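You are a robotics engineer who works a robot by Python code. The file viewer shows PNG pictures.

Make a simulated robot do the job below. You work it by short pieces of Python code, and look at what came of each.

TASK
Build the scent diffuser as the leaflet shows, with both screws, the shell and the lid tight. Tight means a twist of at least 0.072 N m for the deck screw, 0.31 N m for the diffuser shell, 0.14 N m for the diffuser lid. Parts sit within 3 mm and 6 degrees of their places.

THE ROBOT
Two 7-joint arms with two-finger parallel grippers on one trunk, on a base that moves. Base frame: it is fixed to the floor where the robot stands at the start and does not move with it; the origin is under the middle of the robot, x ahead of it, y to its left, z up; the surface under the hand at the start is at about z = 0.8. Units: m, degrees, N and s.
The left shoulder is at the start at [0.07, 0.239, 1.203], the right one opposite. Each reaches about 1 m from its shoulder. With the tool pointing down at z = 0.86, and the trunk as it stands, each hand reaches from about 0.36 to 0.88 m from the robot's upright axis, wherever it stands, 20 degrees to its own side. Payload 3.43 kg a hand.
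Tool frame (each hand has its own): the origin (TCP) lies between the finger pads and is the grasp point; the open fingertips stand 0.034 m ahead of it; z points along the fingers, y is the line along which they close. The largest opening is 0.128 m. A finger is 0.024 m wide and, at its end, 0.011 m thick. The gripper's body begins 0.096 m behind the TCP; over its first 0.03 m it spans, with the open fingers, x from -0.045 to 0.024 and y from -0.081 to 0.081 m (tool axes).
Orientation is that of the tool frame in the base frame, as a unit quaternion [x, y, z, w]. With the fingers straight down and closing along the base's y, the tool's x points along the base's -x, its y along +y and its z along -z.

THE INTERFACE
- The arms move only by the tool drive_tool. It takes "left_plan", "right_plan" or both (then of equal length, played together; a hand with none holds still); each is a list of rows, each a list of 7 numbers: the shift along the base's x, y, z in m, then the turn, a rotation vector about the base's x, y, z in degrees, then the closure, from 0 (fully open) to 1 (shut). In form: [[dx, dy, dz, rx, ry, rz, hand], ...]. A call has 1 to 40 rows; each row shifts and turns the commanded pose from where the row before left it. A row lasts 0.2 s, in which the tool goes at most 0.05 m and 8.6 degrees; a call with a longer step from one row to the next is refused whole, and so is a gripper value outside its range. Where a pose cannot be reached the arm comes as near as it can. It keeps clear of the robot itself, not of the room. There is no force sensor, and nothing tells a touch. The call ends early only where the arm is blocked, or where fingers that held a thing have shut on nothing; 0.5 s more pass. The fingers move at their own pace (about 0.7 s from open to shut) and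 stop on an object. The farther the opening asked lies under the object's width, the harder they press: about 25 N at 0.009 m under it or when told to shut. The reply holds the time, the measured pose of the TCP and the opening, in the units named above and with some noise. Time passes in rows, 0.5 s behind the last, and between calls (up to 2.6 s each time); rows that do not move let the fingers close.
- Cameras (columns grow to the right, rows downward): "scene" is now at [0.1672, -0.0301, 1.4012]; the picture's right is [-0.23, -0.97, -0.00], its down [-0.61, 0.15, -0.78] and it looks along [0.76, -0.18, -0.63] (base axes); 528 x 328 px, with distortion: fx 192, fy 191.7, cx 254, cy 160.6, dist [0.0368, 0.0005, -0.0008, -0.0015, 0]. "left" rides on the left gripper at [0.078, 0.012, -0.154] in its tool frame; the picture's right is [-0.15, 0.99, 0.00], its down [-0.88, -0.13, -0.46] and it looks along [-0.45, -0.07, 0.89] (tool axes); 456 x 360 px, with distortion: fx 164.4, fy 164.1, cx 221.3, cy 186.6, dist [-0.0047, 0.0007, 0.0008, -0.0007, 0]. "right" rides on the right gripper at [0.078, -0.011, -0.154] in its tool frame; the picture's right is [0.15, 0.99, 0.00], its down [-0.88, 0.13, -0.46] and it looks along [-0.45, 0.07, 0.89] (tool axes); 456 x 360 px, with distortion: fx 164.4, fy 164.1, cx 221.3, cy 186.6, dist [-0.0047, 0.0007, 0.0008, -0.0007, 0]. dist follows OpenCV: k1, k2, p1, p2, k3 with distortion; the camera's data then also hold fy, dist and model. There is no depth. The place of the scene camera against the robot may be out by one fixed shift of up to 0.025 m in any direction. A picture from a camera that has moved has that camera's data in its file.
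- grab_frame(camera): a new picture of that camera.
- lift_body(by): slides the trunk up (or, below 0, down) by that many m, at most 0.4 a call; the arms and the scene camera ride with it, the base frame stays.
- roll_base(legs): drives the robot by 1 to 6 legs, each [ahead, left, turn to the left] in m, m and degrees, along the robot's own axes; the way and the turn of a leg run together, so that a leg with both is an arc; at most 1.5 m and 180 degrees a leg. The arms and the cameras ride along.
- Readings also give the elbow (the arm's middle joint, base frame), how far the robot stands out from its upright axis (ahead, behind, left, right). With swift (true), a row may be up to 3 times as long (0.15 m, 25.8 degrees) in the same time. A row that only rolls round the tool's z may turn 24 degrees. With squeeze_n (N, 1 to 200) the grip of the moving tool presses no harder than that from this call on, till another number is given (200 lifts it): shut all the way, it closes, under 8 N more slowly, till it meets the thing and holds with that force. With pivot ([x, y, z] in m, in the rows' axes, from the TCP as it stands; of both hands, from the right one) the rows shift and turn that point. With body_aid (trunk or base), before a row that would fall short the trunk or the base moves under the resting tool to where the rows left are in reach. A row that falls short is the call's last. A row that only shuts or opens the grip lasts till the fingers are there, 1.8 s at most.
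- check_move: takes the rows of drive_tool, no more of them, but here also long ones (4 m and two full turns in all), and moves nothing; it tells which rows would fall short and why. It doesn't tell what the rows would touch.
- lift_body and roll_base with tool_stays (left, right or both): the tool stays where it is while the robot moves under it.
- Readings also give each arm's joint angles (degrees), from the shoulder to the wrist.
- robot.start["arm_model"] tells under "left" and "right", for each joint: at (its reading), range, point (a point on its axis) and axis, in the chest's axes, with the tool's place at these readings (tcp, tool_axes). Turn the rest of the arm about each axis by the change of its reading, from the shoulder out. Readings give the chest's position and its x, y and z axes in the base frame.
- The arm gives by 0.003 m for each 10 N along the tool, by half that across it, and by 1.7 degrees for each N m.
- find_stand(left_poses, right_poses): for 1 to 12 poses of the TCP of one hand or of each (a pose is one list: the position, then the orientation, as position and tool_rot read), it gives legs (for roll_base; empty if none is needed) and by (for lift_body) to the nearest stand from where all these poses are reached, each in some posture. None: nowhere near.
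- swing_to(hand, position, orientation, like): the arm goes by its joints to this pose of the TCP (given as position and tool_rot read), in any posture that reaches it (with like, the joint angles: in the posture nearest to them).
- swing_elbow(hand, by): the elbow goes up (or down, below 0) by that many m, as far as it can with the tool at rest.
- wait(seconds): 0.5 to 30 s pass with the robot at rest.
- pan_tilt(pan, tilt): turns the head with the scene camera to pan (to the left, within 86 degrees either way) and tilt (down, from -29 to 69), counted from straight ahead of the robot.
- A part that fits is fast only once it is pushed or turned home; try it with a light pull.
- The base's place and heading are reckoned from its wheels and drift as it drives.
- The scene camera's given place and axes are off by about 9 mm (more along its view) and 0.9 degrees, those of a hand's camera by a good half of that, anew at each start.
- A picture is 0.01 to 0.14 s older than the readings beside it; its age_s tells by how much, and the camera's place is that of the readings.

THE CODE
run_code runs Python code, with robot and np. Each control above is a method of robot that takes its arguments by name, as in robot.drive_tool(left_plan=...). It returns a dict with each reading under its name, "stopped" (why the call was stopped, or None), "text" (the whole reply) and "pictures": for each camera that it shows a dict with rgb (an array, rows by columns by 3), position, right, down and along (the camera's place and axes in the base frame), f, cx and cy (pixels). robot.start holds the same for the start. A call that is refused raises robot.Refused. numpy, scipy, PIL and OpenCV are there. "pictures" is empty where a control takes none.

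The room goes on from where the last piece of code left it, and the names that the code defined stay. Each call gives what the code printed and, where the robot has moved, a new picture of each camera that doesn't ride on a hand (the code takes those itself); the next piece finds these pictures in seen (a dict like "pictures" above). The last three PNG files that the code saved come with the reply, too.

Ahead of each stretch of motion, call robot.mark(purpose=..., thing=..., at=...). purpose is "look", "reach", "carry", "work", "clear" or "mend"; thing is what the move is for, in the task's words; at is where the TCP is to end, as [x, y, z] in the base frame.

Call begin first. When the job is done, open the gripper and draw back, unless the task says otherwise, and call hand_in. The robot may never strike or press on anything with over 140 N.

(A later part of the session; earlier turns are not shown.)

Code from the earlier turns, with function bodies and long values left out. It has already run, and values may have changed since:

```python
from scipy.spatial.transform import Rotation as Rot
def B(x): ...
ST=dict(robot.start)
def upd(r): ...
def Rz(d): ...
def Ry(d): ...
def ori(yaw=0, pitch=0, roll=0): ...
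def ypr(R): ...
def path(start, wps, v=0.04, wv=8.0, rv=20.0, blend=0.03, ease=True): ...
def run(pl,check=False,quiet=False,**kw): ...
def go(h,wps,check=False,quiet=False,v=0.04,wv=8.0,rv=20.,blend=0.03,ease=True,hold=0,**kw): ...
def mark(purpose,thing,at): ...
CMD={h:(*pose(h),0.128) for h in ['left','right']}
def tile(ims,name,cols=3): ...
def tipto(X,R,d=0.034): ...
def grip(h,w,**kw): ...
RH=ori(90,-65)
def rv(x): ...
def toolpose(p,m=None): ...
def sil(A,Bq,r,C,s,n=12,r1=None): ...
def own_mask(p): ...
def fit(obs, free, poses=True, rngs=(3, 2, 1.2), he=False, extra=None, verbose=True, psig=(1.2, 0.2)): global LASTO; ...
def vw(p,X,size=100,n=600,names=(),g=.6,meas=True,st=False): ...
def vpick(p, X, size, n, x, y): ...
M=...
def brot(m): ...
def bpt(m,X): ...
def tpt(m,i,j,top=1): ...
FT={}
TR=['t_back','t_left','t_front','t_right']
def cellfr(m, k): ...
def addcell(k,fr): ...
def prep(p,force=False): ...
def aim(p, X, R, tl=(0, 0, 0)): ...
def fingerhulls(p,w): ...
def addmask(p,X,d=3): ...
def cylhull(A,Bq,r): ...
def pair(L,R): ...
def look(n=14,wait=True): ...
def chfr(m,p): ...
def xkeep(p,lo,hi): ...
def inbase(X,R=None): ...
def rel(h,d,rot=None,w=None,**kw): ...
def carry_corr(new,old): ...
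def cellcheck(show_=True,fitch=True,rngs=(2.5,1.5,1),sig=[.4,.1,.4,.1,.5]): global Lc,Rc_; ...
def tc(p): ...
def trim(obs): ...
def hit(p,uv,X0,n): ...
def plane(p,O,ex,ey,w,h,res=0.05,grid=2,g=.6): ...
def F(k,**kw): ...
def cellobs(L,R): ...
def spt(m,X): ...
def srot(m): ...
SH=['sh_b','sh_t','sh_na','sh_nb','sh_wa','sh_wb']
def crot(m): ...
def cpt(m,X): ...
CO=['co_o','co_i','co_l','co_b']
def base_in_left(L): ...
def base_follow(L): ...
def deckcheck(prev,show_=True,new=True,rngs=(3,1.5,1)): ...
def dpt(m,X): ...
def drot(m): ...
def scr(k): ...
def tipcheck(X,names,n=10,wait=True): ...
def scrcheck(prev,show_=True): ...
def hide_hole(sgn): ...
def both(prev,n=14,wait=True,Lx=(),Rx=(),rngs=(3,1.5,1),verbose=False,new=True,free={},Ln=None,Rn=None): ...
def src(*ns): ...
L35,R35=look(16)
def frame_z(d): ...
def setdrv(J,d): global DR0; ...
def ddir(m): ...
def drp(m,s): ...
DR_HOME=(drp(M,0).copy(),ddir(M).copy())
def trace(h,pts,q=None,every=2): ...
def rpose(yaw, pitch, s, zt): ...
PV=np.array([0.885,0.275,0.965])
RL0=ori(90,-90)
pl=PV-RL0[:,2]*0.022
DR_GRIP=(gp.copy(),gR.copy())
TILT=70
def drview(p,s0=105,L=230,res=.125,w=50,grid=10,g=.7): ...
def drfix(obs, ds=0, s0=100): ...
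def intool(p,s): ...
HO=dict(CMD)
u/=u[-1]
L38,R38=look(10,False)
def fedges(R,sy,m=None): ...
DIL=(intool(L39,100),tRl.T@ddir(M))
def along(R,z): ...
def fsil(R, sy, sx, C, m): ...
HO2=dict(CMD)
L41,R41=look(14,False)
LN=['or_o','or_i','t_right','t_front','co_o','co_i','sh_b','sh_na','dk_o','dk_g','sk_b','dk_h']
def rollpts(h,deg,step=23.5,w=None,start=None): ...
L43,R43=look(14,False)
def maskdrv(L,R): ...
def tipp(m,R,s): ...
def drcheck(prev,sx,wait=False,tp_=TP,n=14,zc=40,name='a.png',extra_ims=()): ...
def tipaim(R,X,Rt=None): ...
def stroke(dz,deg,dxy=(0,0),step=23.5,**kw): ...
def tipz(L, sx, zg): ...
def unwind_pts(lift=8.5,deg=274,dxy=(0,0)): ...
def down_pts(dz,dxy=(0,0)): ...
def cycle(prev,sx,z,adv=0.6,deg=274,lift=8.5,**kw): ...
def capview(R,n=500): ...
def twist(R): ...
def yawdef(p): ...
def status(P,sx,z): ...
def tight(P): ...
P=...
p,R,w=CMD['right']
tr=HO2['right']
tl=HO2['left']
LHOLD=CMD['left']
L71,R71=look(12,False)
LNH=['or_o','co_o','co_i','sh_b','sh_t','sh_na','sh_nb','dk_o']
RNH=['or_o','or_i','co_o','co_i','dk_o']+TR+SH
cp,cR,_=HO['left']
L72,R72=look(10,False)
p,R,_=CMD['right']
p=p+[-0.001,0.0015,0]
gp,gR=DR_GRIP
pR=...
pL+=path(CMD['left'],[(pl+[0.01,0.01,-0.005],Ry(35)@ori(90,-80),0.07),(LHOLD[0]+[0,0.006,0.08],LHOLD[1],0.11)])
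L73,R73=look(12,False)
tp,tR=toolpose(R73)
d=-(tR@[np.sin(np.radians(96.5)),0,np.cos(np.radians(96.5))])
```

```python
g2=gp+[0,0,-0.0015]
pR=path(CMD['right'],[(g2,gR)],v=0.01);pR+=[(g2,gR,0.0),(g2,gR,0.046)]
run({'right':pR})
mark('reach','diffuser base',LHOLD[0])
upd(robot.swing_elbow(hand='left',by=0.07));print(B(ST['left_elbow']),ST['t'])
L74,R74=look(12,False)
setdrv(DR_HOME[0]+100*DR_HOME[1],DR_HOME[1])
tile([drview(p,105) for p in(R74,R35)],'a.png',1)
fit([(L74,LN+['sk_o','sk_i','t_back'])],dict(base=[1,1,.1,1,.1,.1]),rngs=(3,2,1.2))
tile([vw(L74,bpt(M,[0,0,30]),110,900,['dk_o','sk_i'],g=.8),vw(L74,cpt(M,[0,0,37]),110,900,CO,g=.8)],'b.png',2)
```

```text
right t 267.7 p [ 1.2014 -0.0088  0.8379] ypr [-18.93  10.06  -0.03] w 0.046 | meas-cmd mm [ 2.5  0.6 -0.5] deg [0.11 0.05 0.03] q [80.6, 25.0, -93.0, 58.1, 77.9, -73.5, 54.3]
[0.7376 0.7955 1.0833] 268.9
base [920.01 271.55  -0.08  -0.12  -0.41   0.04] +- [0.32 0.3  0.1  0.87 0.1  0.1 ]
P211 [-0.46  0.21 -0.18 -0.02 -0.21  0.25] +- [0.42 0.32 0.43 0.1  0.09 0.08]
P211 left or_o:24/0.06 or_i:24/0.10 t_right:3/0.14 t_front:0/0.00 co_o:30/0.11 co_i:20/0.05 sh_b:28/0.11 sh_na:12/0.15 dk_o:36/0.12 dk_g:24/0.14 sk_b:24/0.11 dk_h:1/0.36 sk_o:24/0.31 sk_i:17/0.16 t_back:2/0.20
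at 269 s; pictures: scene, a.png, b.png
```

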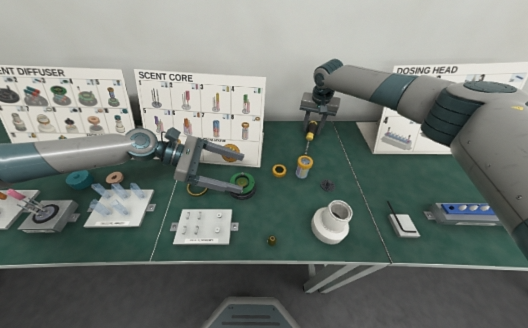

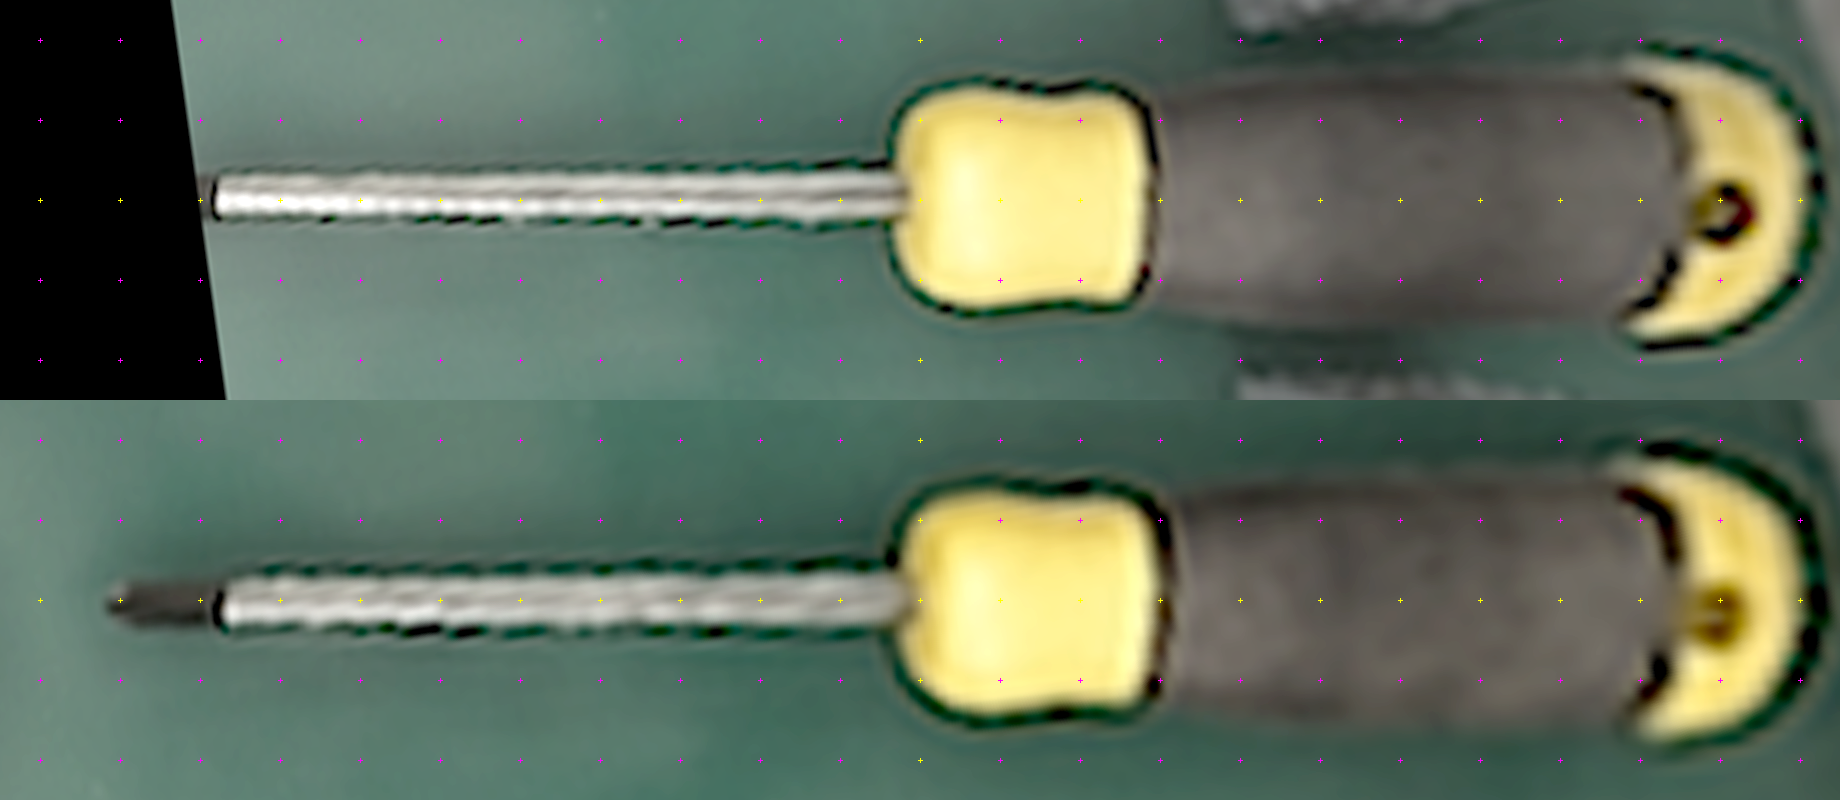

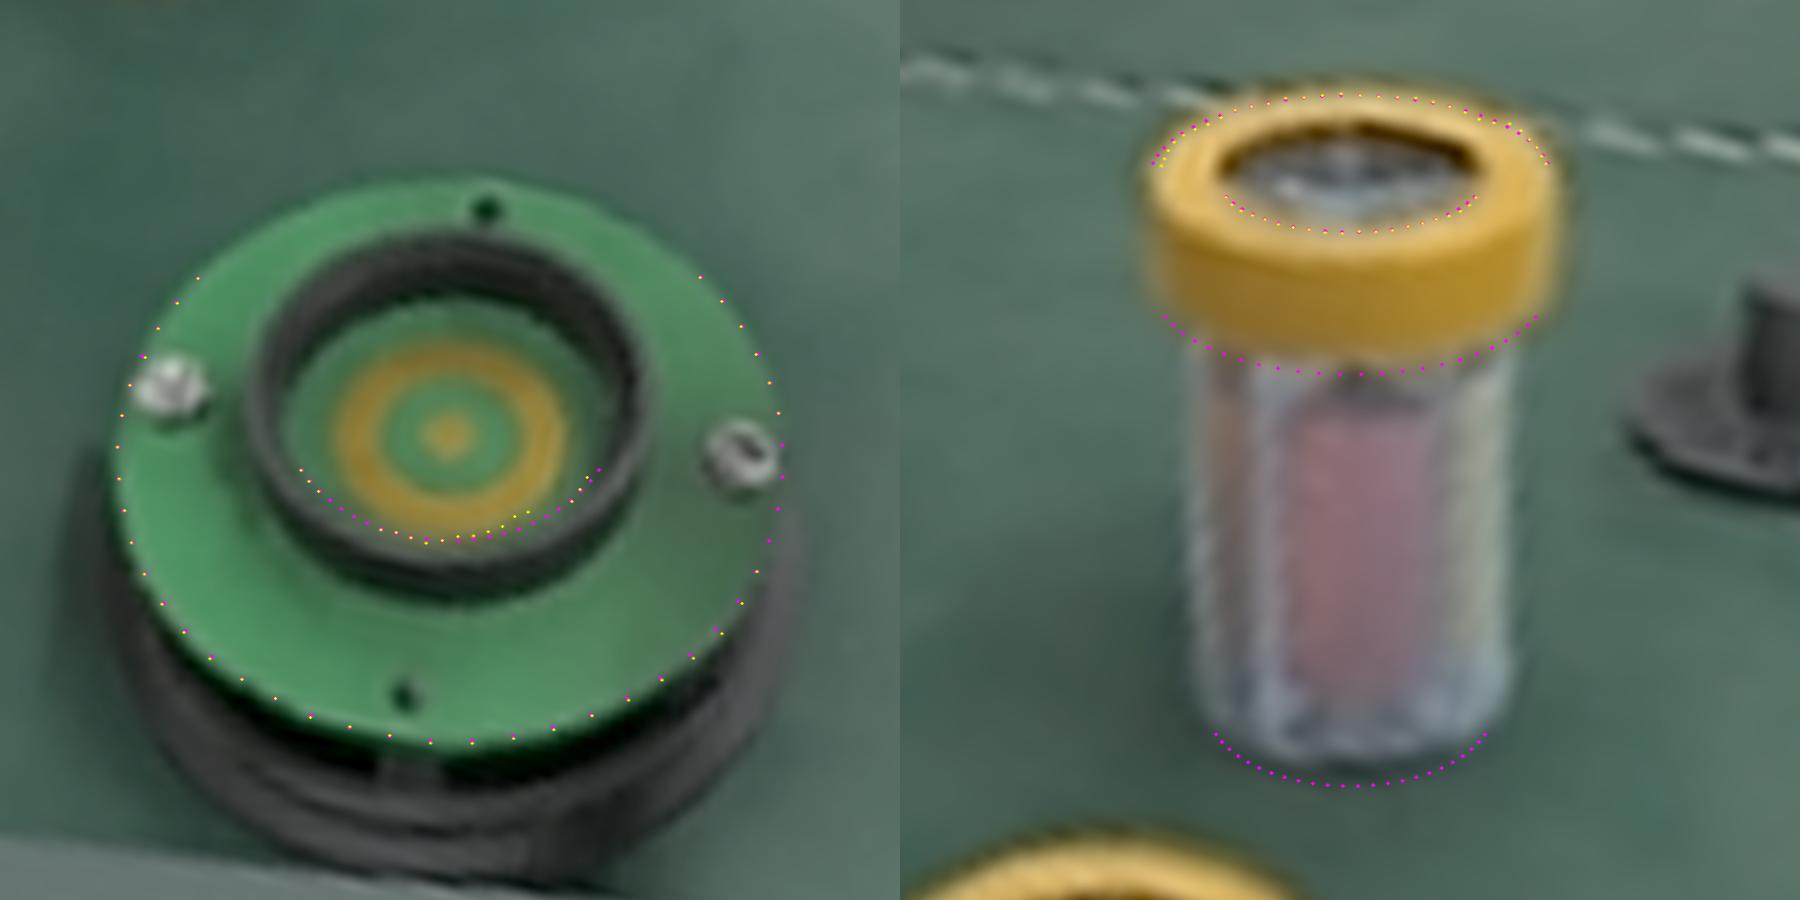

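```python
hp,hR=aim(L74,bpt(M,[0,-3.3,2.2]),RH,(-11.7,0,34));print(hp);hp[2]=max(hp[2],0.8267)
Rc=ori(0);cg=tipto(cpt(M,[0,0,73.9-17])/1000,Rc)
mark('reach','scent core',cg)
pR=path(CMD['right'],[(g2+[-0.012,0,0.075],None,0.05),((1.08,0.035,0.945),ori(-8,4),0.066),(cg+[0,0,0.05],Rc,0.066),(cg+[0,0,0.028],Rc,0.066)])
pL=path(CMD['left'],[(hp+[0,0,0.05],hR,0.11),(hp,hR,0.11)],v=0.015)
run({'left':pL,'right':pR})
L75,R75=look(14);M[L75['key']]=M[L43['key']].copy()
fit([(L75,LN),(R75,['or_o','or_i']+CO+SH+['dk_o'])],dict(base=[1,1,.1,1,.1,.1],co=[1,1,.01,.01,.01]),rngs=(3,2,1.2))
tp,tR=toolpose(L75);print(tc(L75),tc(R75),inbase(tp+tR@[-11.7,0,34]))
tile([vw(p,cpt(M,[0,0,50]),130,900,CO,g=.8) for p in(L75,R75)],'b.png',2)
```

```text
[0.9202 0.2937 0.8277]
left t 272.0 p [0.92   0.2943 0.8272] ypr [ 89.61 -64.72  -0.3 ] w 0.11 | meas-cmd mm [-0.2  0.6 -0.5] deg [-0.07  0.06 -0.04] q [56.9, 47.2, -87.2, 104.6, 126.4, -29.3, 105.3]
right t 272.0 p [0.9801 0.0666 0.9192] ypr [-0.28  0.11  0.04] w 0.0654 | meas-cmd mm [ 1.7 -0.1  0.9] deg [ 0.04 -0.11 -0.28] q [86.3, 37.9, -91.8, 107.0, 85.7, -86.8, 69.2]
base [919.74 271.28  -0.14  -0.59  -0.39   0.03] +- [0.23 0.2  0.09 0.63 0.1  0.1 ]
co [978.25  66.52  -0.    -0.     0.  ] +- [0.18 0.22 0.01 0.01 0.01]
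P213 [ 0.02 -0.9  -0.03  0.13 -0.13  0.17] +- [0.24 0.18 0.16 0.05 0.06 0.06]
P214 [-1.36  1.52  0.08 -0.02  0.06  0.17] +- [0.29 0.29 0.31 0.12 0.12 0.05]
P213 left or_o:24/0.05 or_i:24/0.14 t_right:7/0.03 t_front:5/0.02 co_o:12/0.16 co_i:20/0.08 sh_b:21/0.05 sh_na:12/0.15 dk_o:39/0.11 dk_g:20/0.57 sk_b:23/0.10 dk_h:1/0.18
P214 right or_o:15/0.09 or_i:16/0.06 co_o:30/0.13 co_i:20/0.13 co_l:21/0.38 co_b:24/0.09 sh_b:29/0.12 sh_t:0/0.00 sh_na:0/0.00 sh_nb:0/0.00 sh_wa:0/0.00 sh_wb:12/0.09 dk_o:39/0.18
[-0.2 -0.2 -0.5] [0.4 1.6 0.9] [ 0.4186 -3.4849  2.7322]
at 272 s; pictures: scene, b.png
```

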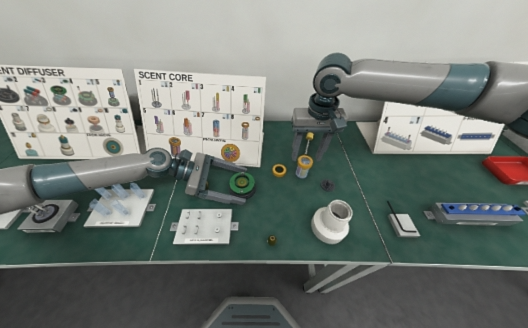

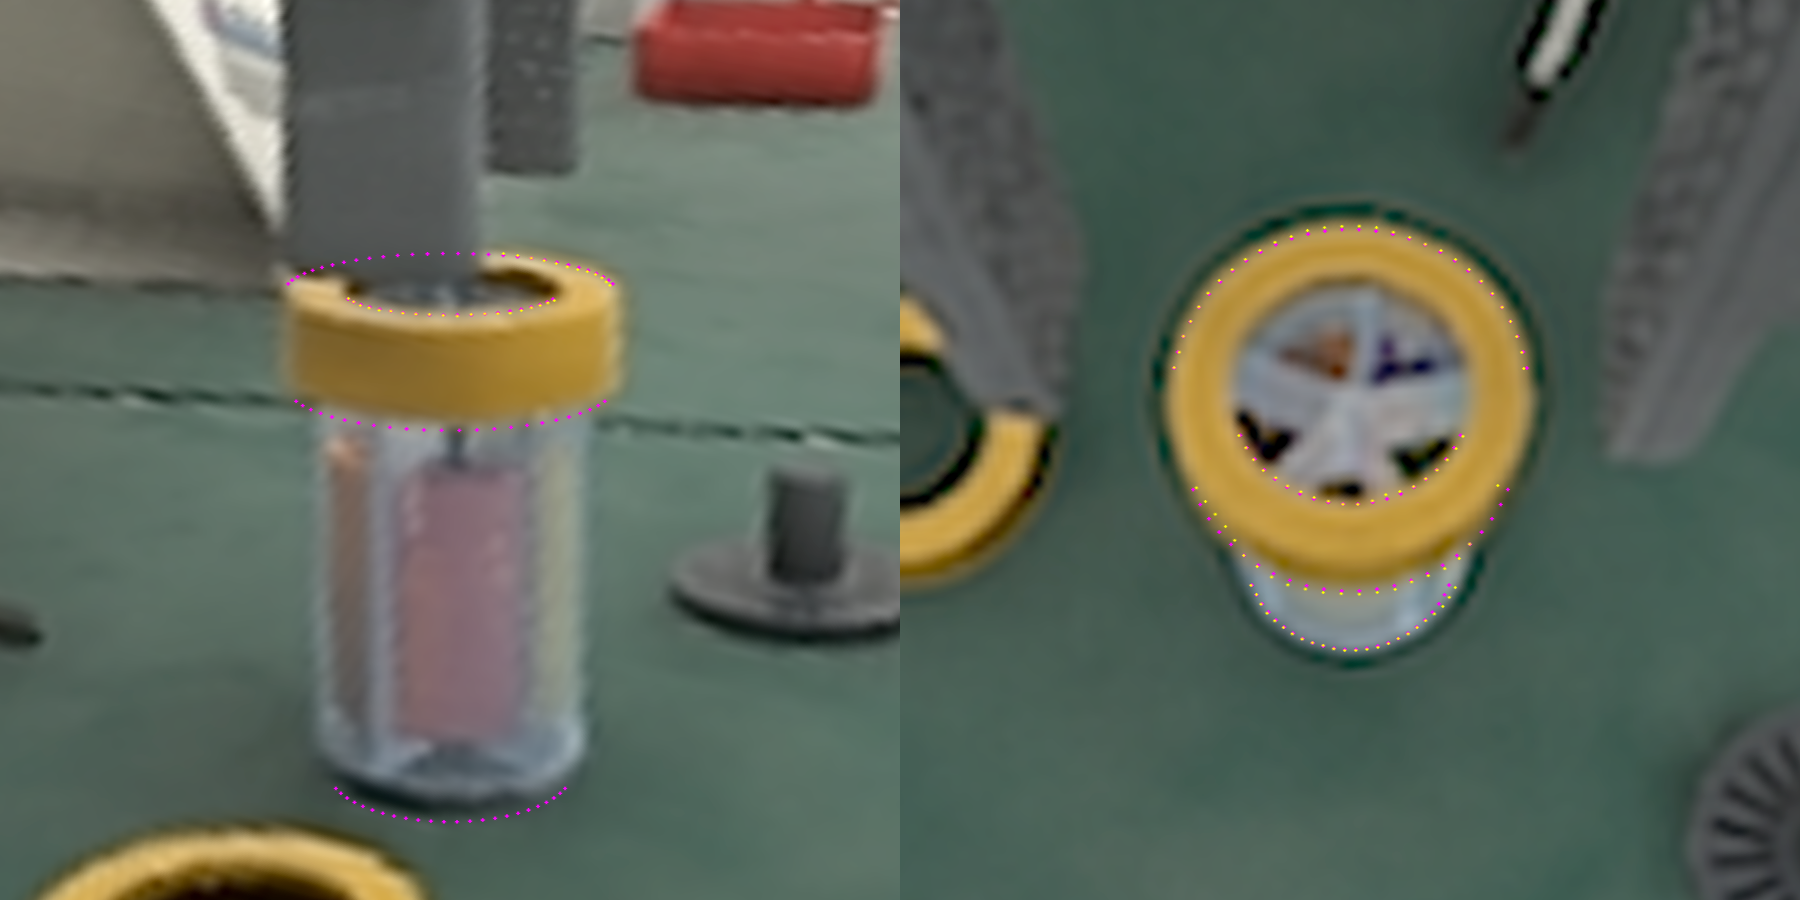

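```python
cg,cR=aim(R75,cpt(M,[0,0,73.9-17]),Rc,(0,0,34));cg[1]+=0.0006
pR=path(CMD['right'],[(cg,cR,0.06)],v=0.014);pR+=[pR[-1]]*2+[(cg,cR,0.0)]
pL=[(hp,hR,0.0)]*len(pR)
run({'left':pL,'right':pR})
L76,R76=look(14,False);carry_corr((L76,R76),(L75,R75));pair(L76,R76)
LN=['or_o','or_i','t_right','t_front','sh_b','sh_na','sh_nb','dk_o','dk_g','sk_b','dk_h']
fit([(L76,LN),(R76,['or_o','or_i']+CO+SH+['dk_o'])],dict(base=[1,1,.1,1,.1,.1],co=[1,1,.1,.2,.2]),rngs=(3,2,1.2))
BIL=base_in_left(L76)
tp,tR=toolpose(R76);CIR=[tR.T@(cpt(M,[0,0,z])-tp) for z in(0,73.9)];print(CIR,tc(R76))
tile([vw(p,cpt(M,[0,0,50]),130,900,CO,g=.8) for p in(L76,R76)],'b.png',2)
```

```text
left t 274.4 p [0.9205 0.2941 0.8272] ypr [ 89.94 -64.65   0.03] w 0.0922 | meas-cmd mm [ 0.3  0.4 -0.5] deg [-0.    0.2  -0.01] q [56.5, 47.0, -87.0, 104.2, 126.6, -29.5, 104.8]
right t 274.4 p [0.9791 0.0656 0.8896] ypr [-0.18 -0.29 -0.22] w 0.0469 | meas-cmd mm [1.2 0.  0.2] deg [-0.31  0.21 -0.28] q [83.9, 37.7, -93.4, 105.9, 83.3, -84.5, 68.6]
base [920.9  270.94  -0.18  -0.74  -0.36   0.04] +- [0.22 0.2  0.09 0.61 0.1  0.09]
co [978.3   66.22   0.03   0.04   0.21] +- [0.21 0.25 0.1  0.16 0.15]
P215 [ 0.23 -0.83  0.    0.09 -0.16  0.08] +- [0.24 0.18 0.17 0.06 0.06 0.06]
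P216 [ 0.15  0.85  0.89 -0.09 -0.02  0.13] +- [0.27 0.25 0.27 0.11 0.14 0.05]
P215 left or_o:24/0.05 or_i:24/0.06 t_right:10/0.12 t_front:5/0.03 sh_b:20/0.12 sh_na:11/0.14 sh_nb:10/0.23 dk_o:30/0.12 dk_g:22/0.76 sk_b:23/0.14 dk_h:1/0.13
P216 right or_o:17/0.05 or_i:22/0.07 co_o:21/0.14 co_i:20/0.14 co_l:20/0.26 co_b:24/0.20 sh_b:26/0.07 sh_t:0/0.00 sh_na:0/0.00 sh_nb:0/0.00 sh_wa:0/0.00 sh_wb:5/0.24 dk_o:38/0.17
[array([ 0.4959,  0.2898, 91.0632]), array([ 0.5652, -0.1711, 17.1647])] [1.4 0.9 1.1]
at 274 s; pictures: scene, b.png
```

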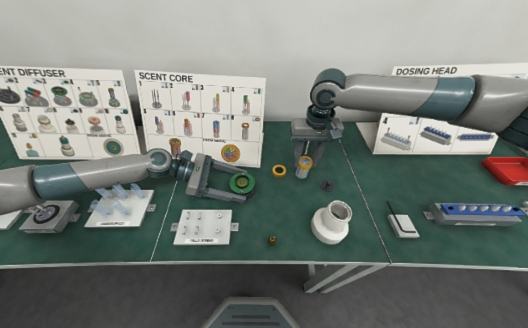

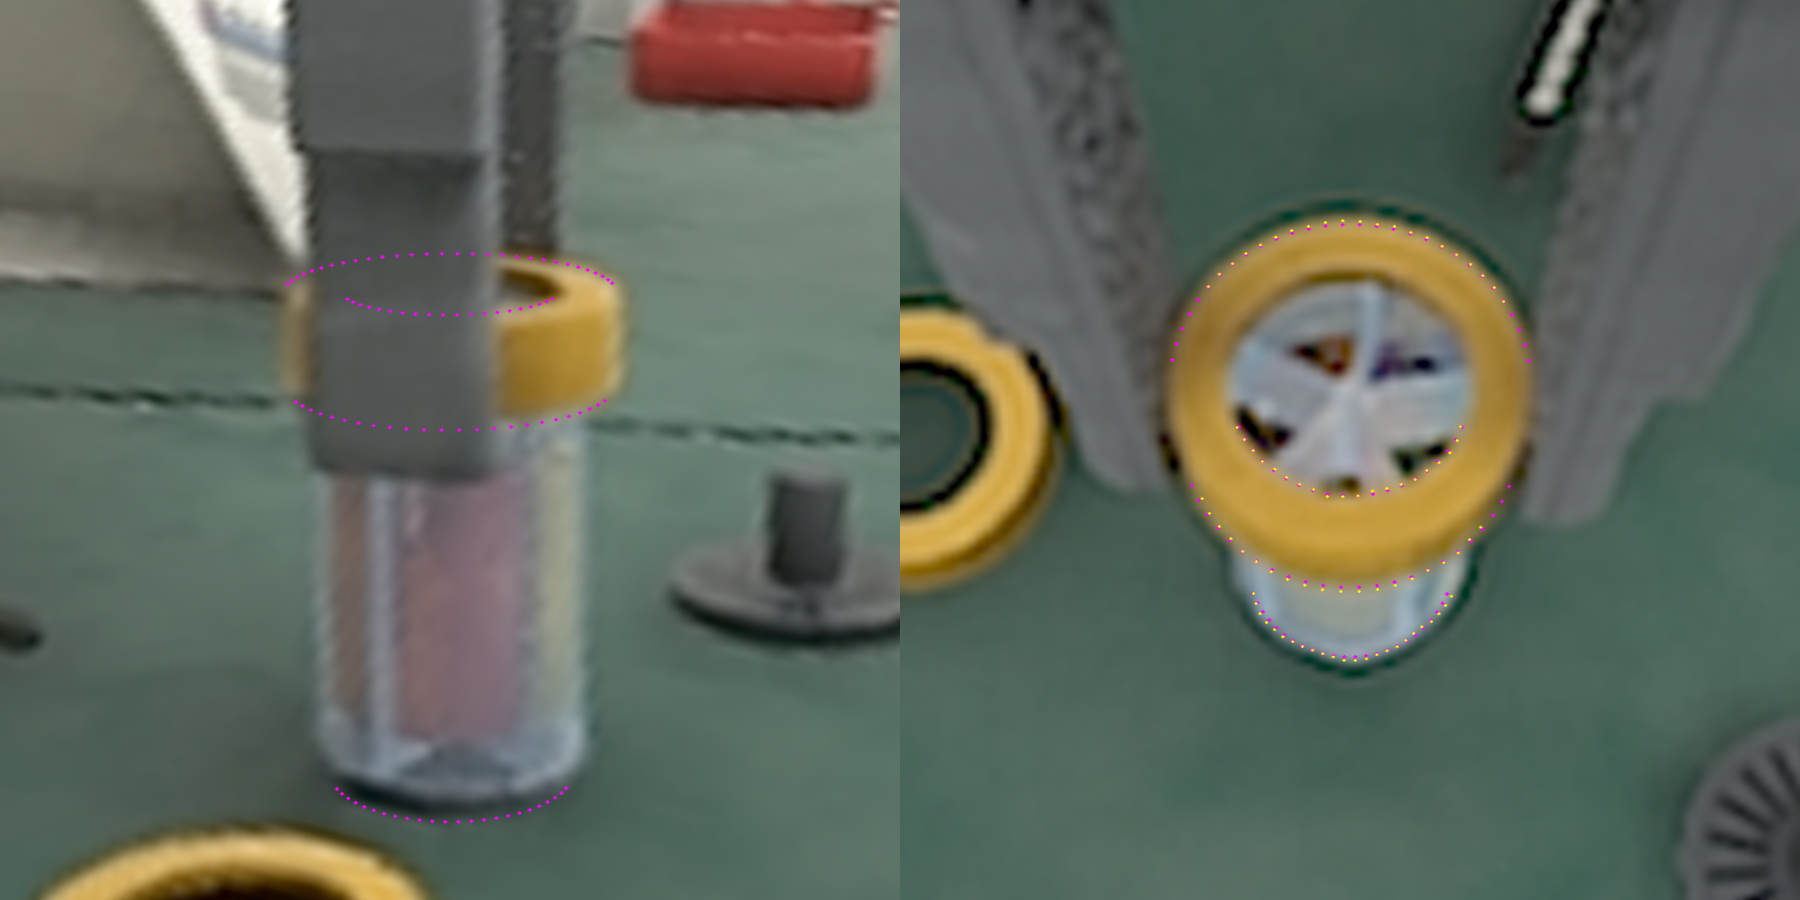

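```python
tp,tR=toolpose(R76)
Rt=brot(M)@Rz(-M['base'][3])@crot(M).T@tR
cp,cR=aim(R76,bpt(M,[0,0,47.5]),Rt,CIR[0]);print(cp,ypr(cR))
mark('carry','scent core',cp-[0,0,0.014])
p=CMD['right'][0]
go('right',[(p+[0,0,0.068],None),(cp+[0,0,0.022],cR),(cp,cR)],v=0.035,hold=1)
RN=['or_o','or_i','dk_o','rg_o']+TR+SH
def core_follow(R):
    tp,tR=toolpose(R);a,b=[tp+tR@c for c in CIR];d=(b-a)/73.9;M['co']=np.array([a[0],a[1],a[2]-M['zt'],-np.degrees(d[1]),np.degrees(d[0])])
for s,k in((1,'a'),(-1,'b')): FT['co_s'+k]=dict(f=lambda m,C,p,s=s:sil(cpt(m,[0,0,3]),cpt(m,[0,0,50]),m['cor'],C,s,20),wt=(.3,-.3,1),abs=True,th=4)
M['cor']=19.3
def corecheck(prev,wait=False,Lx=('co_sa','co_sb'),free={}):
    L,R=look(14,wait);M[L['key']]=M[prev[0]['key']].copy();pair(L,R);base_follow(L);core_follow(R)
    for p in(L,R): p['m0']=own_mask(p).copy();addmask(p,cylhull(cpt(M,[0,0,0]),cpt(M,[0,0,74]),22 if p is L else 24))
    def tie(m):
        tp,tR=toolpose(L,m);tq,tS=toolpose(R,m)
        return np.r_[(tR.T@(bpt(m,[0,0,30])-tp)-BIL[0])/.15,Rot.from_matrix(tR@BIL[1]@brot(m).T).as_rotvec(degrees=True)/[.3,.1,.1],(tS.T@(cpt(m,[0,0,0])-tq)-CIR[0])/.5,(tS.T@(cpt(m,[0,0,73.9])-tq)-CIR[1])/.2]
    fr=dict(base=[2,2,.5,1,.3,.3],co=[3,3,3,2,2])
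    fit([(L,LN),(R,RN)],fr,rngs=(3,1.5),verbose=False,extra=tie);e0=inbase(cpt(M,[0,0,0]))
    fit([(L,LN+[F(k,nomask=True) for k in Lx]),(R,RN+[F(k,nomask=True) for k in('co_o','co_i')])],dict(fr,**free),rngs=(2,1.2,1),verbose=False,extra=tie)
    e=inbase(cpt(M,[0,0,0]))-[0,0,33.44];print('base',M['base'].round(2),'core bottom',(e0-[0,0,33.44]).round(2),e.round(2),'top',inbase(cpt(M,[0,0,73.9])).round(2),'tc',tc(R),tc(L),M['cor'])
    tile([vw(p,bpt(M,[0,0,55]),110,900,['co_sa','co_sb','co_b','co_o','sk_i','dk_o'],g=.8) for p in(L,R)],'a.png',2)
    return (L,R),e
P77,e=corecheck((L76,R76),free=dict(cor=1))
```

```text
[0.9202 0.2712 0.9367] [ 0.1059  0.0922 -0.3177]
right t 277.4 p [0.9198 0.2737 0.9377] ypr [-0.18 -0.29 -0.22] w 0.0469 | meas-cmd mm [-0.4  2.5  1. ] deg [ 0.1   0.38 -0.28] q [87.6, 13.2, -91.7, 104.7, 87.1, -88.4, 91.4]
base [920.89 271.24  -0.08  -0.93  -0.48   0.09] core bottom [-2.34  1.6  14.08] [-2.76  1.64 14.19] top [ -2.35   0.87 121.52] tc [-0.8  2.2  1.2] [ 0.6 -0.1 -0.5] 19.4952520661845
at 277 s; pictures: scene, a.png
```

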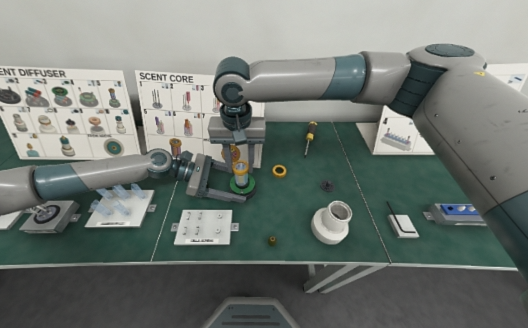

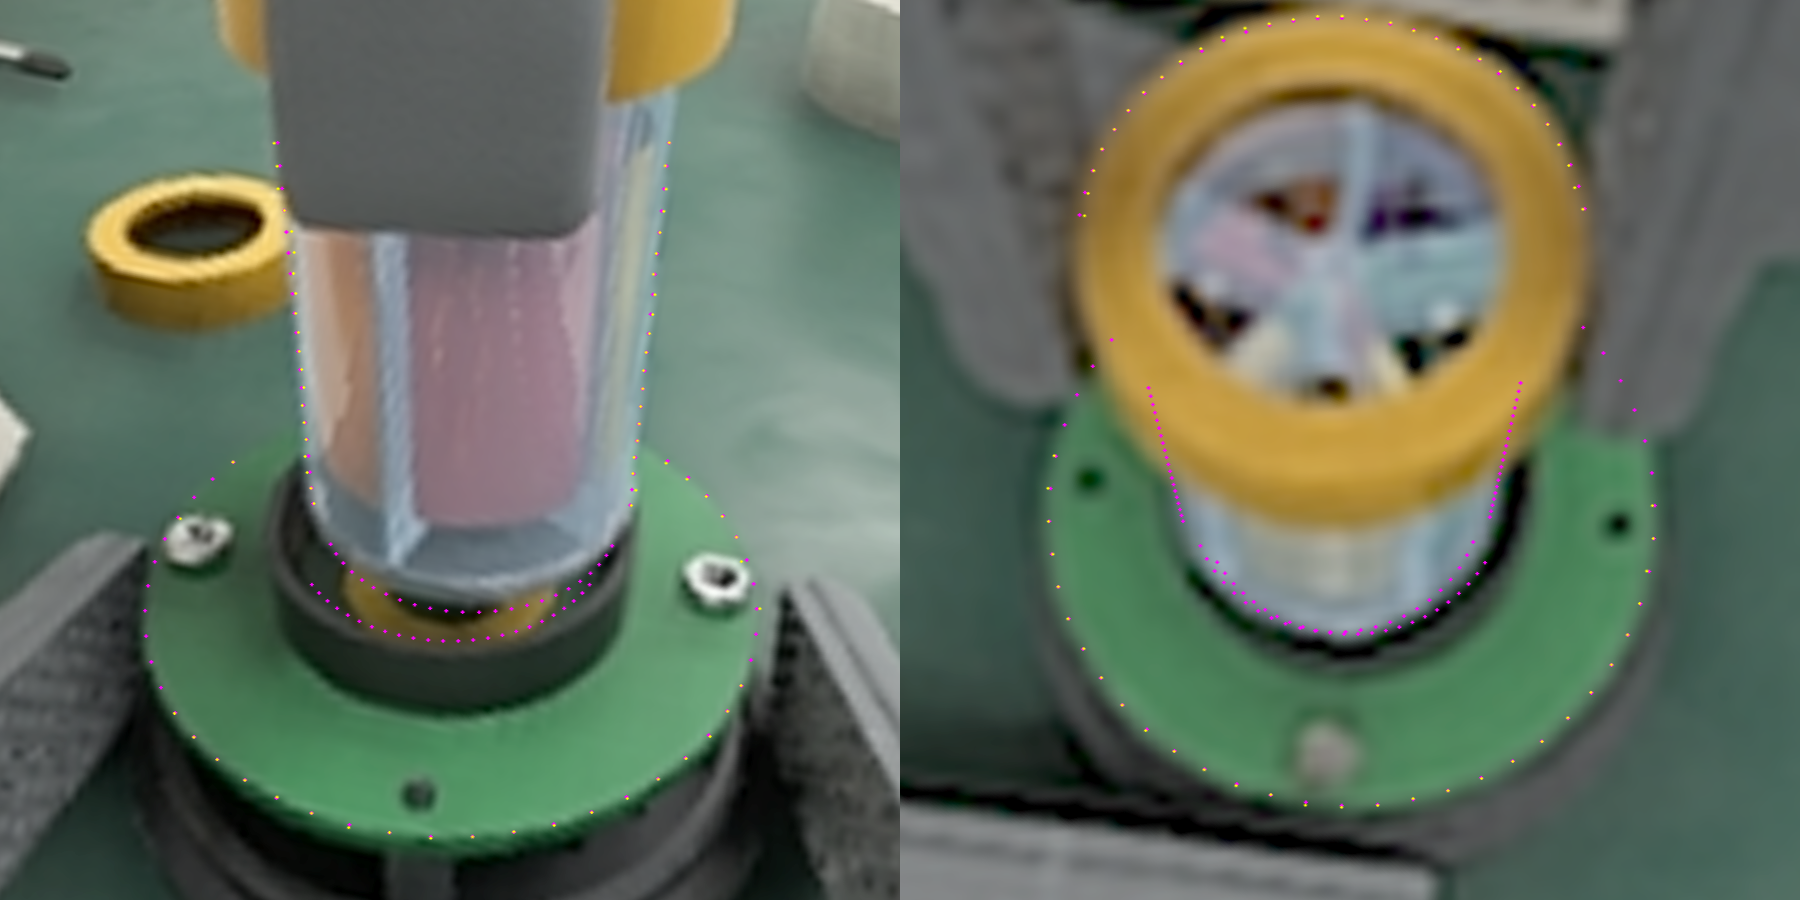

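```python
rel('right',[1.9,-0.7,-3.0],v=0.002)
P78,e=corecheck(P77)
```

```text
right t 278.4 p [0.9221 0.2715 0.9334] ypr [-0.18 -0.29 -0.22] w 0.0469 | meas-cmd mm [ 0.   1.  -0.3] deg [ 0.1   0.38 -0.28] q [87.3, 13.5, -91.9, 104.4, 86.7, -88.2, 90.9]
base [920.97 271.17  -0.13  -0.96  -0.52   0.14] core bottom [ 0.35 -0.64 10.27] [ 0.18 -0.67 10.46] top [  0.14  -1.46 117.8 ] tc [-0.1  0.5  0.4] [ 0.8 -0.1 -0.5] 19.4952520661845
at 278 s; pictures: scene, a.png
```

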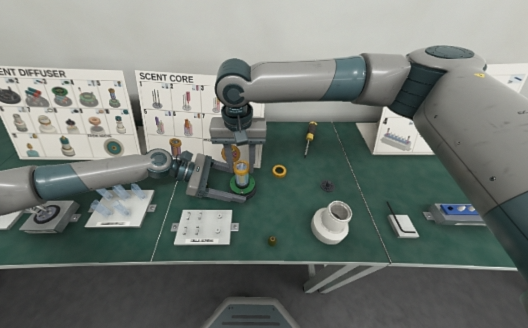

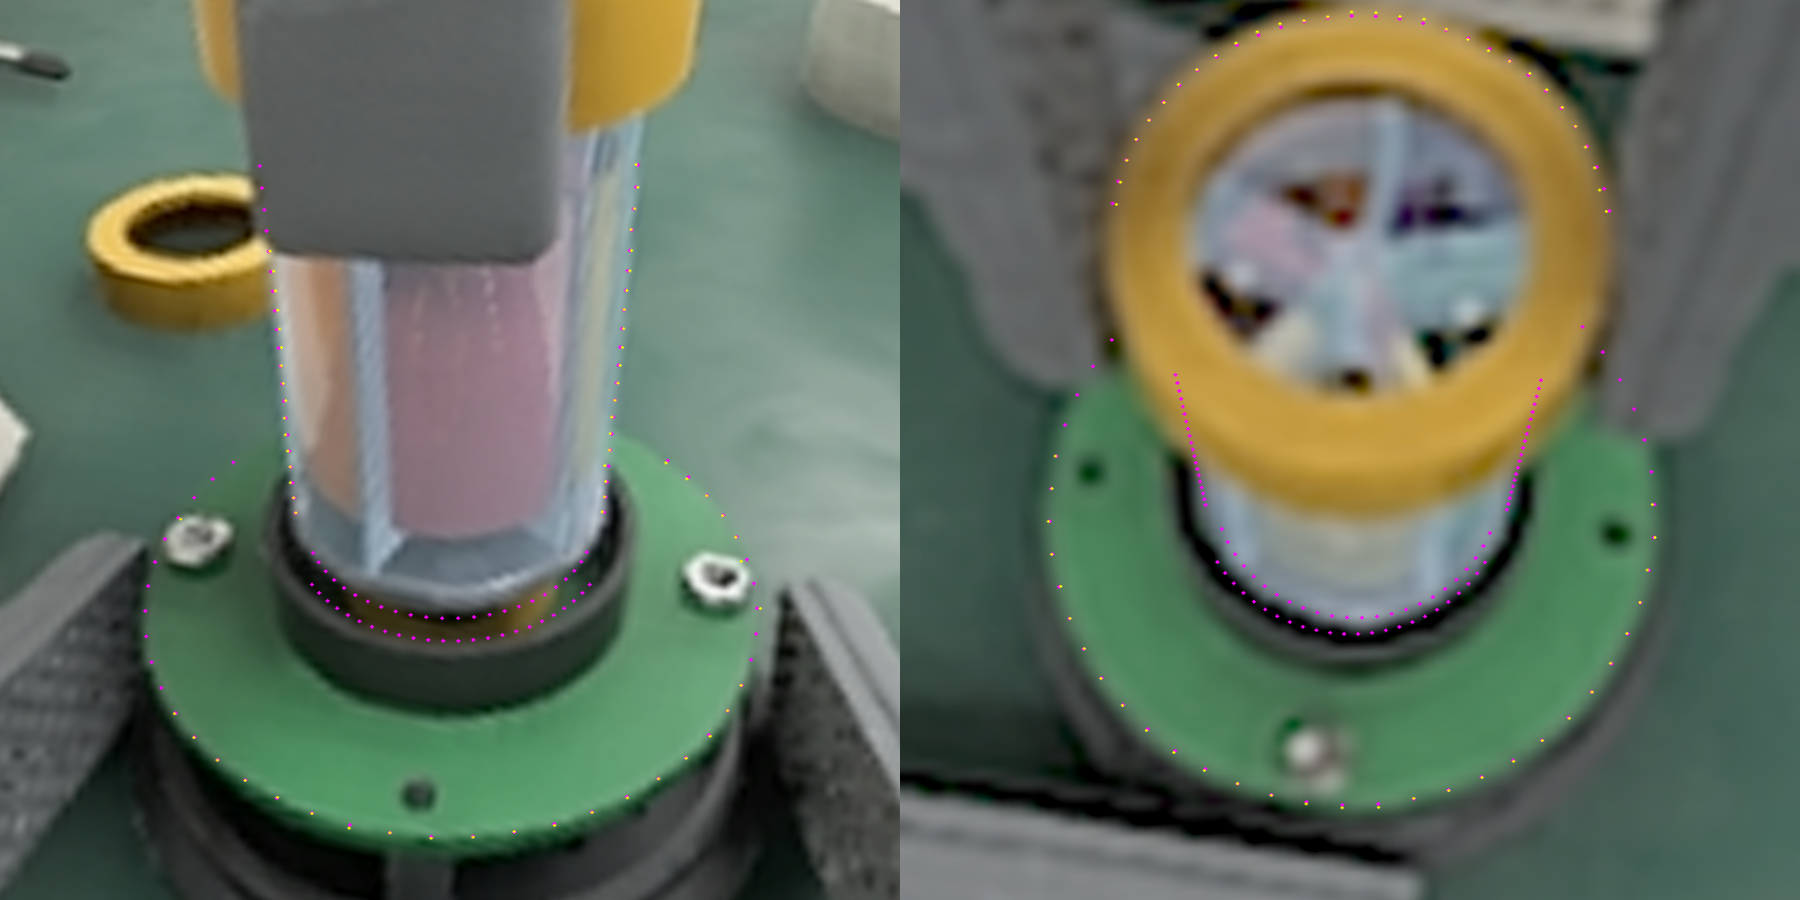

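```python
rel('right',[-0.1,0.4,-7.5],v=0.003)
P79,e=corecheck(P78)
```

```text
right t 279.8 p [0.9219 0.2734 0.9263] ypr [-0.07 -0.03 -0.25] w 0.0469 | meas-cmd mm [-0.1  2.4  0.1] deg [ 0.06  0.13 -0.17] q [86.7, 13.2, -92.4, 104.3, 85.9, -88.0, 91.0]
base [920.97 271.33  -0.11  -0.94  -0.48   0.14] core bottom [ 0.33 -0.2   3.08] [ 0.26 -0.2   3.3 ] top [  0.16  -0.97 110.64] tc [0.  0.6 0.8] [ 0.7 -0.  -0.5] 19.4952520661845
at 280 s; pictures: scene, a.png
```

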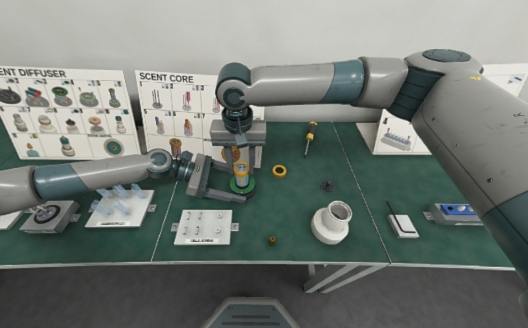

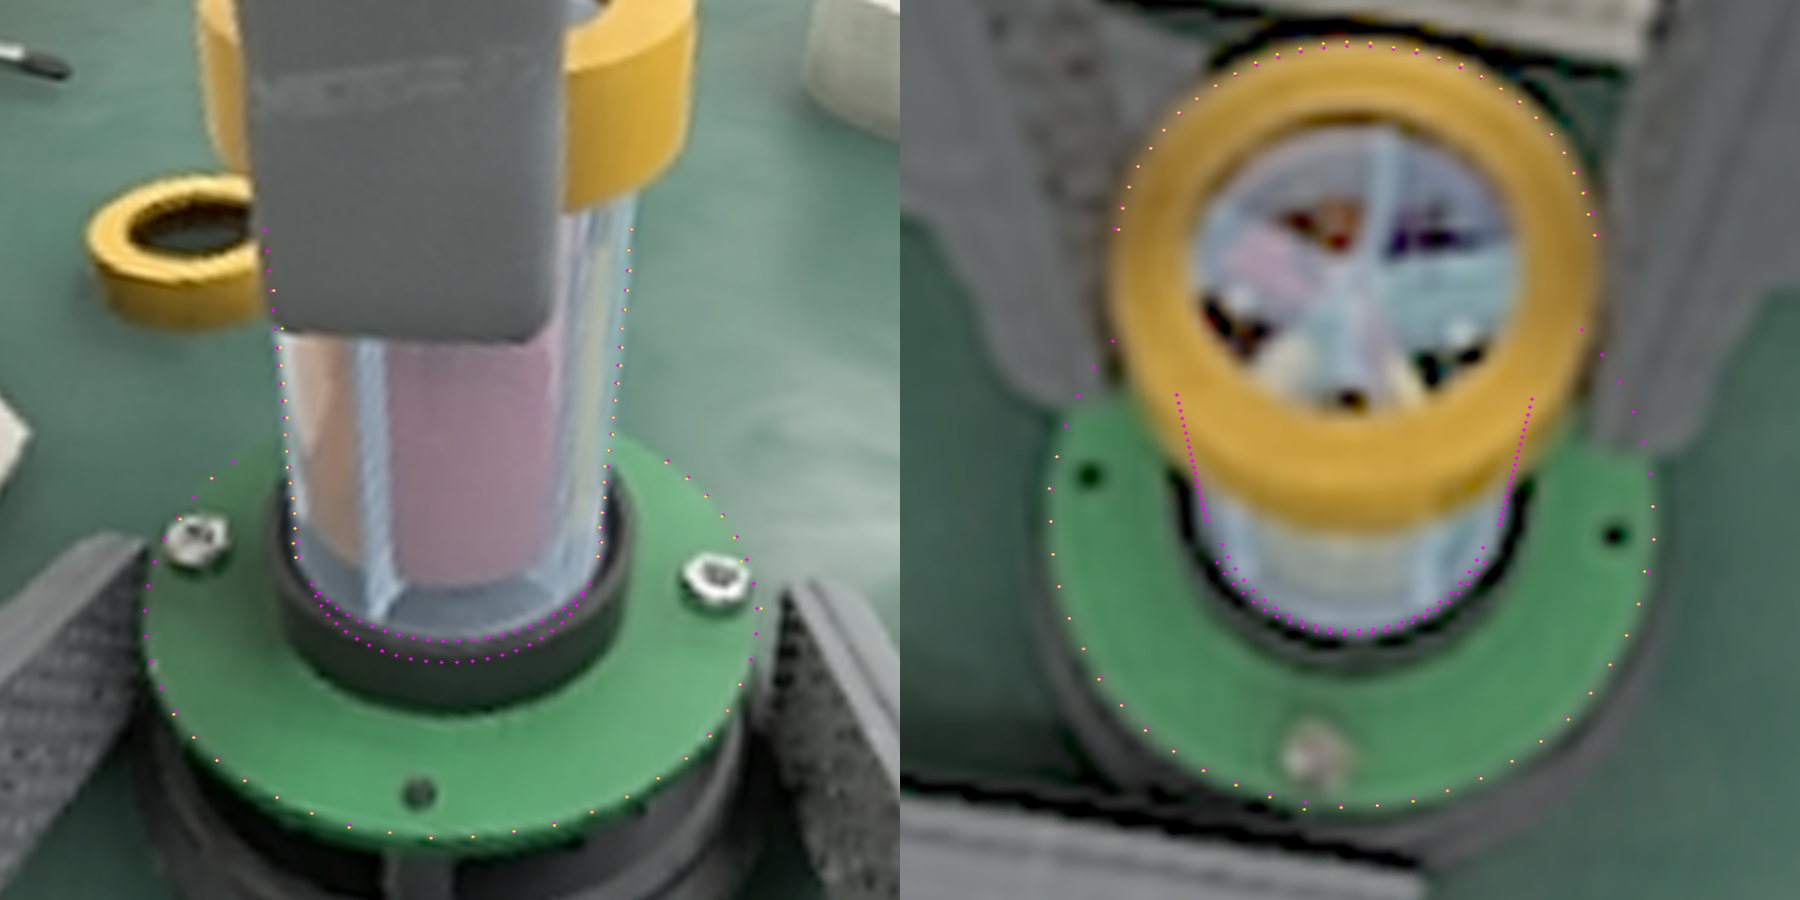

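```python
mark('work','scent core',CMD['right'][0]-[0,0,0.0035])
rel('right',[0,0.1,-9.3],v=0.003)
P80,e=corecheck(P79)
```

```text
right t 281.1 p [0.9227 0.2721 0.9227] ypr [-0.07 -0.03 -0.25] w 0.0469 | meas-cmd mm [0.7 1.  5.8] deg [ 0.06  0.13 -0.17] q [86.3, 13.2, -92.6, 104.0, 85.6, -87.8, 90.8]
base [921.17 271.25  -0.09  -0.93  -0.35   0.09] core bottom [-0.04 -0.04 -1.11] [-0.07  0.08 -0.97] top [ -0.26  -0.24 106.37] tc [-0.4  0.9  5.8] [ 0.8 -0.2 -0.4] 19.4952520661845
at 281 s; pictures: scene, a.png
```

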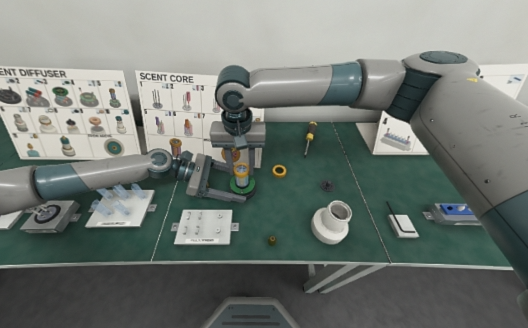

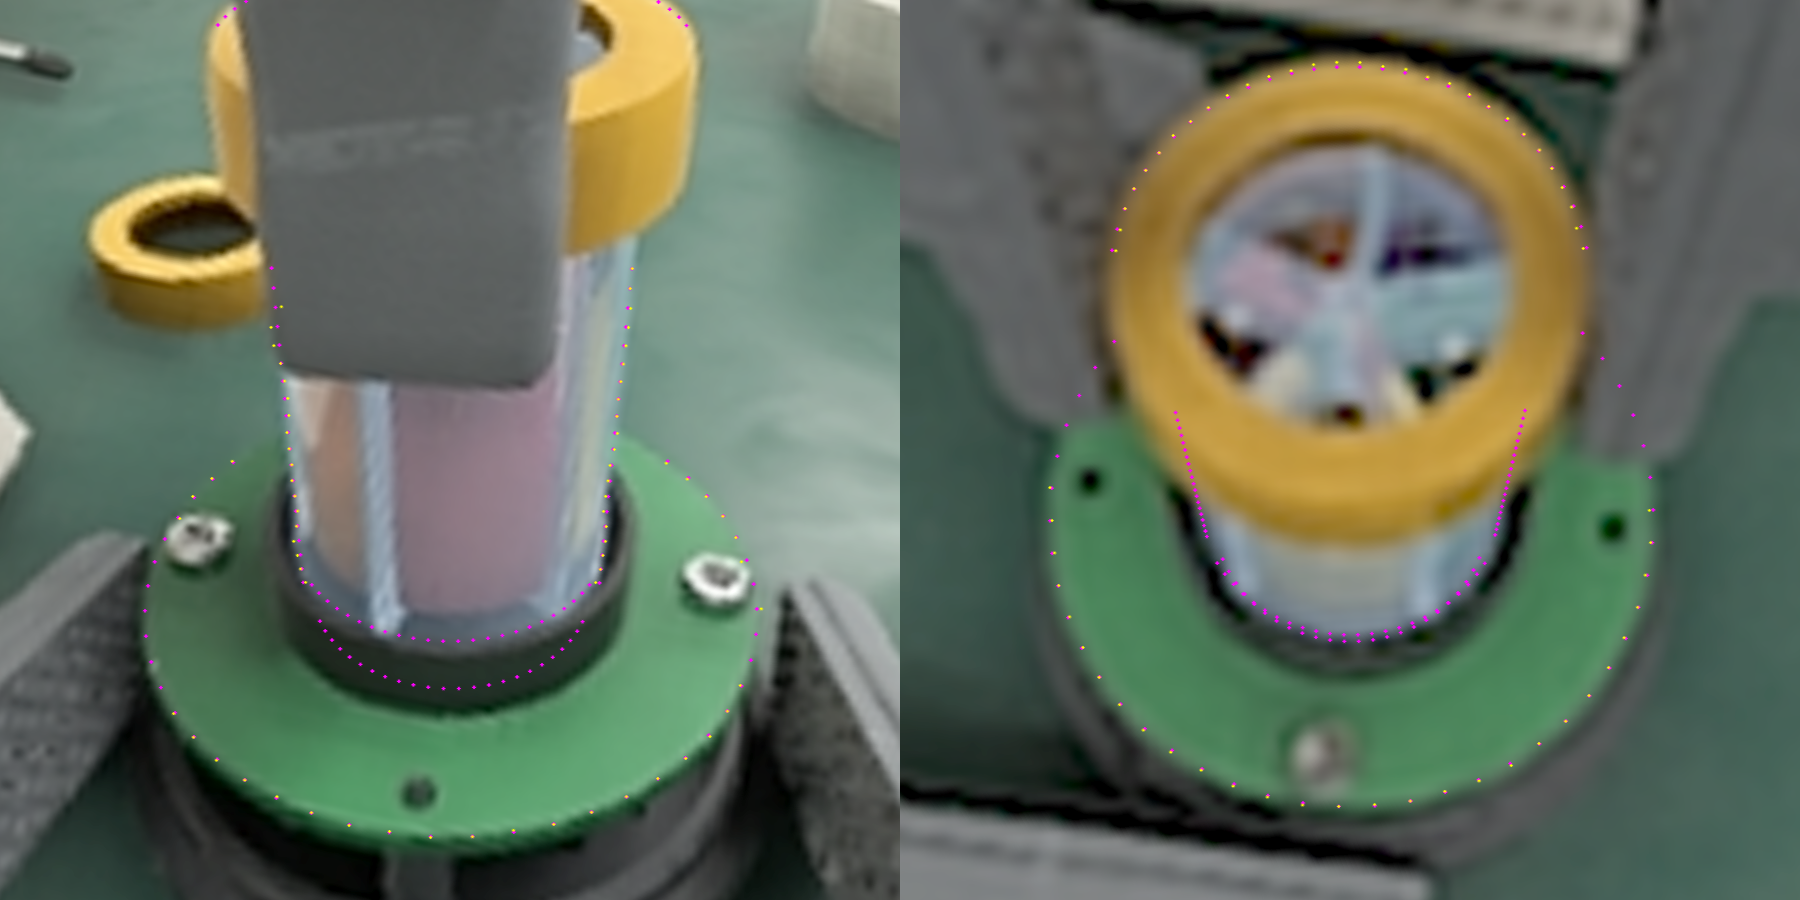

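```python
rel('right',[0,0,7.6],v=0.003)
P81,e=corecheck(P80)
```

```text
right t 282.3 p [0.9236 0.2714 0.9232] ypr [-0.07 -0.1  -0.4 ] w 0.0469 | meas-cmd mm [ 1.6  0.4 -1.3] deg [-0.08  0.2  -0.17] q [86.5, 13.1, -92.5, 104.0, 85.7, -88.1, 90.9]
base [921.9  270.97   0.63  -0.91  -0.43   0.26] core bottom [-0.   -0.01 -0.91] [-0.05  0.07 -0.84] top [ -0.31  -0.18 106.5 ] tc [ 0.6  0.9 -0.9] [ 1.6 -0.4  0.3] 19.4952520661845
at 282 s; pictures: scene, a.png
```

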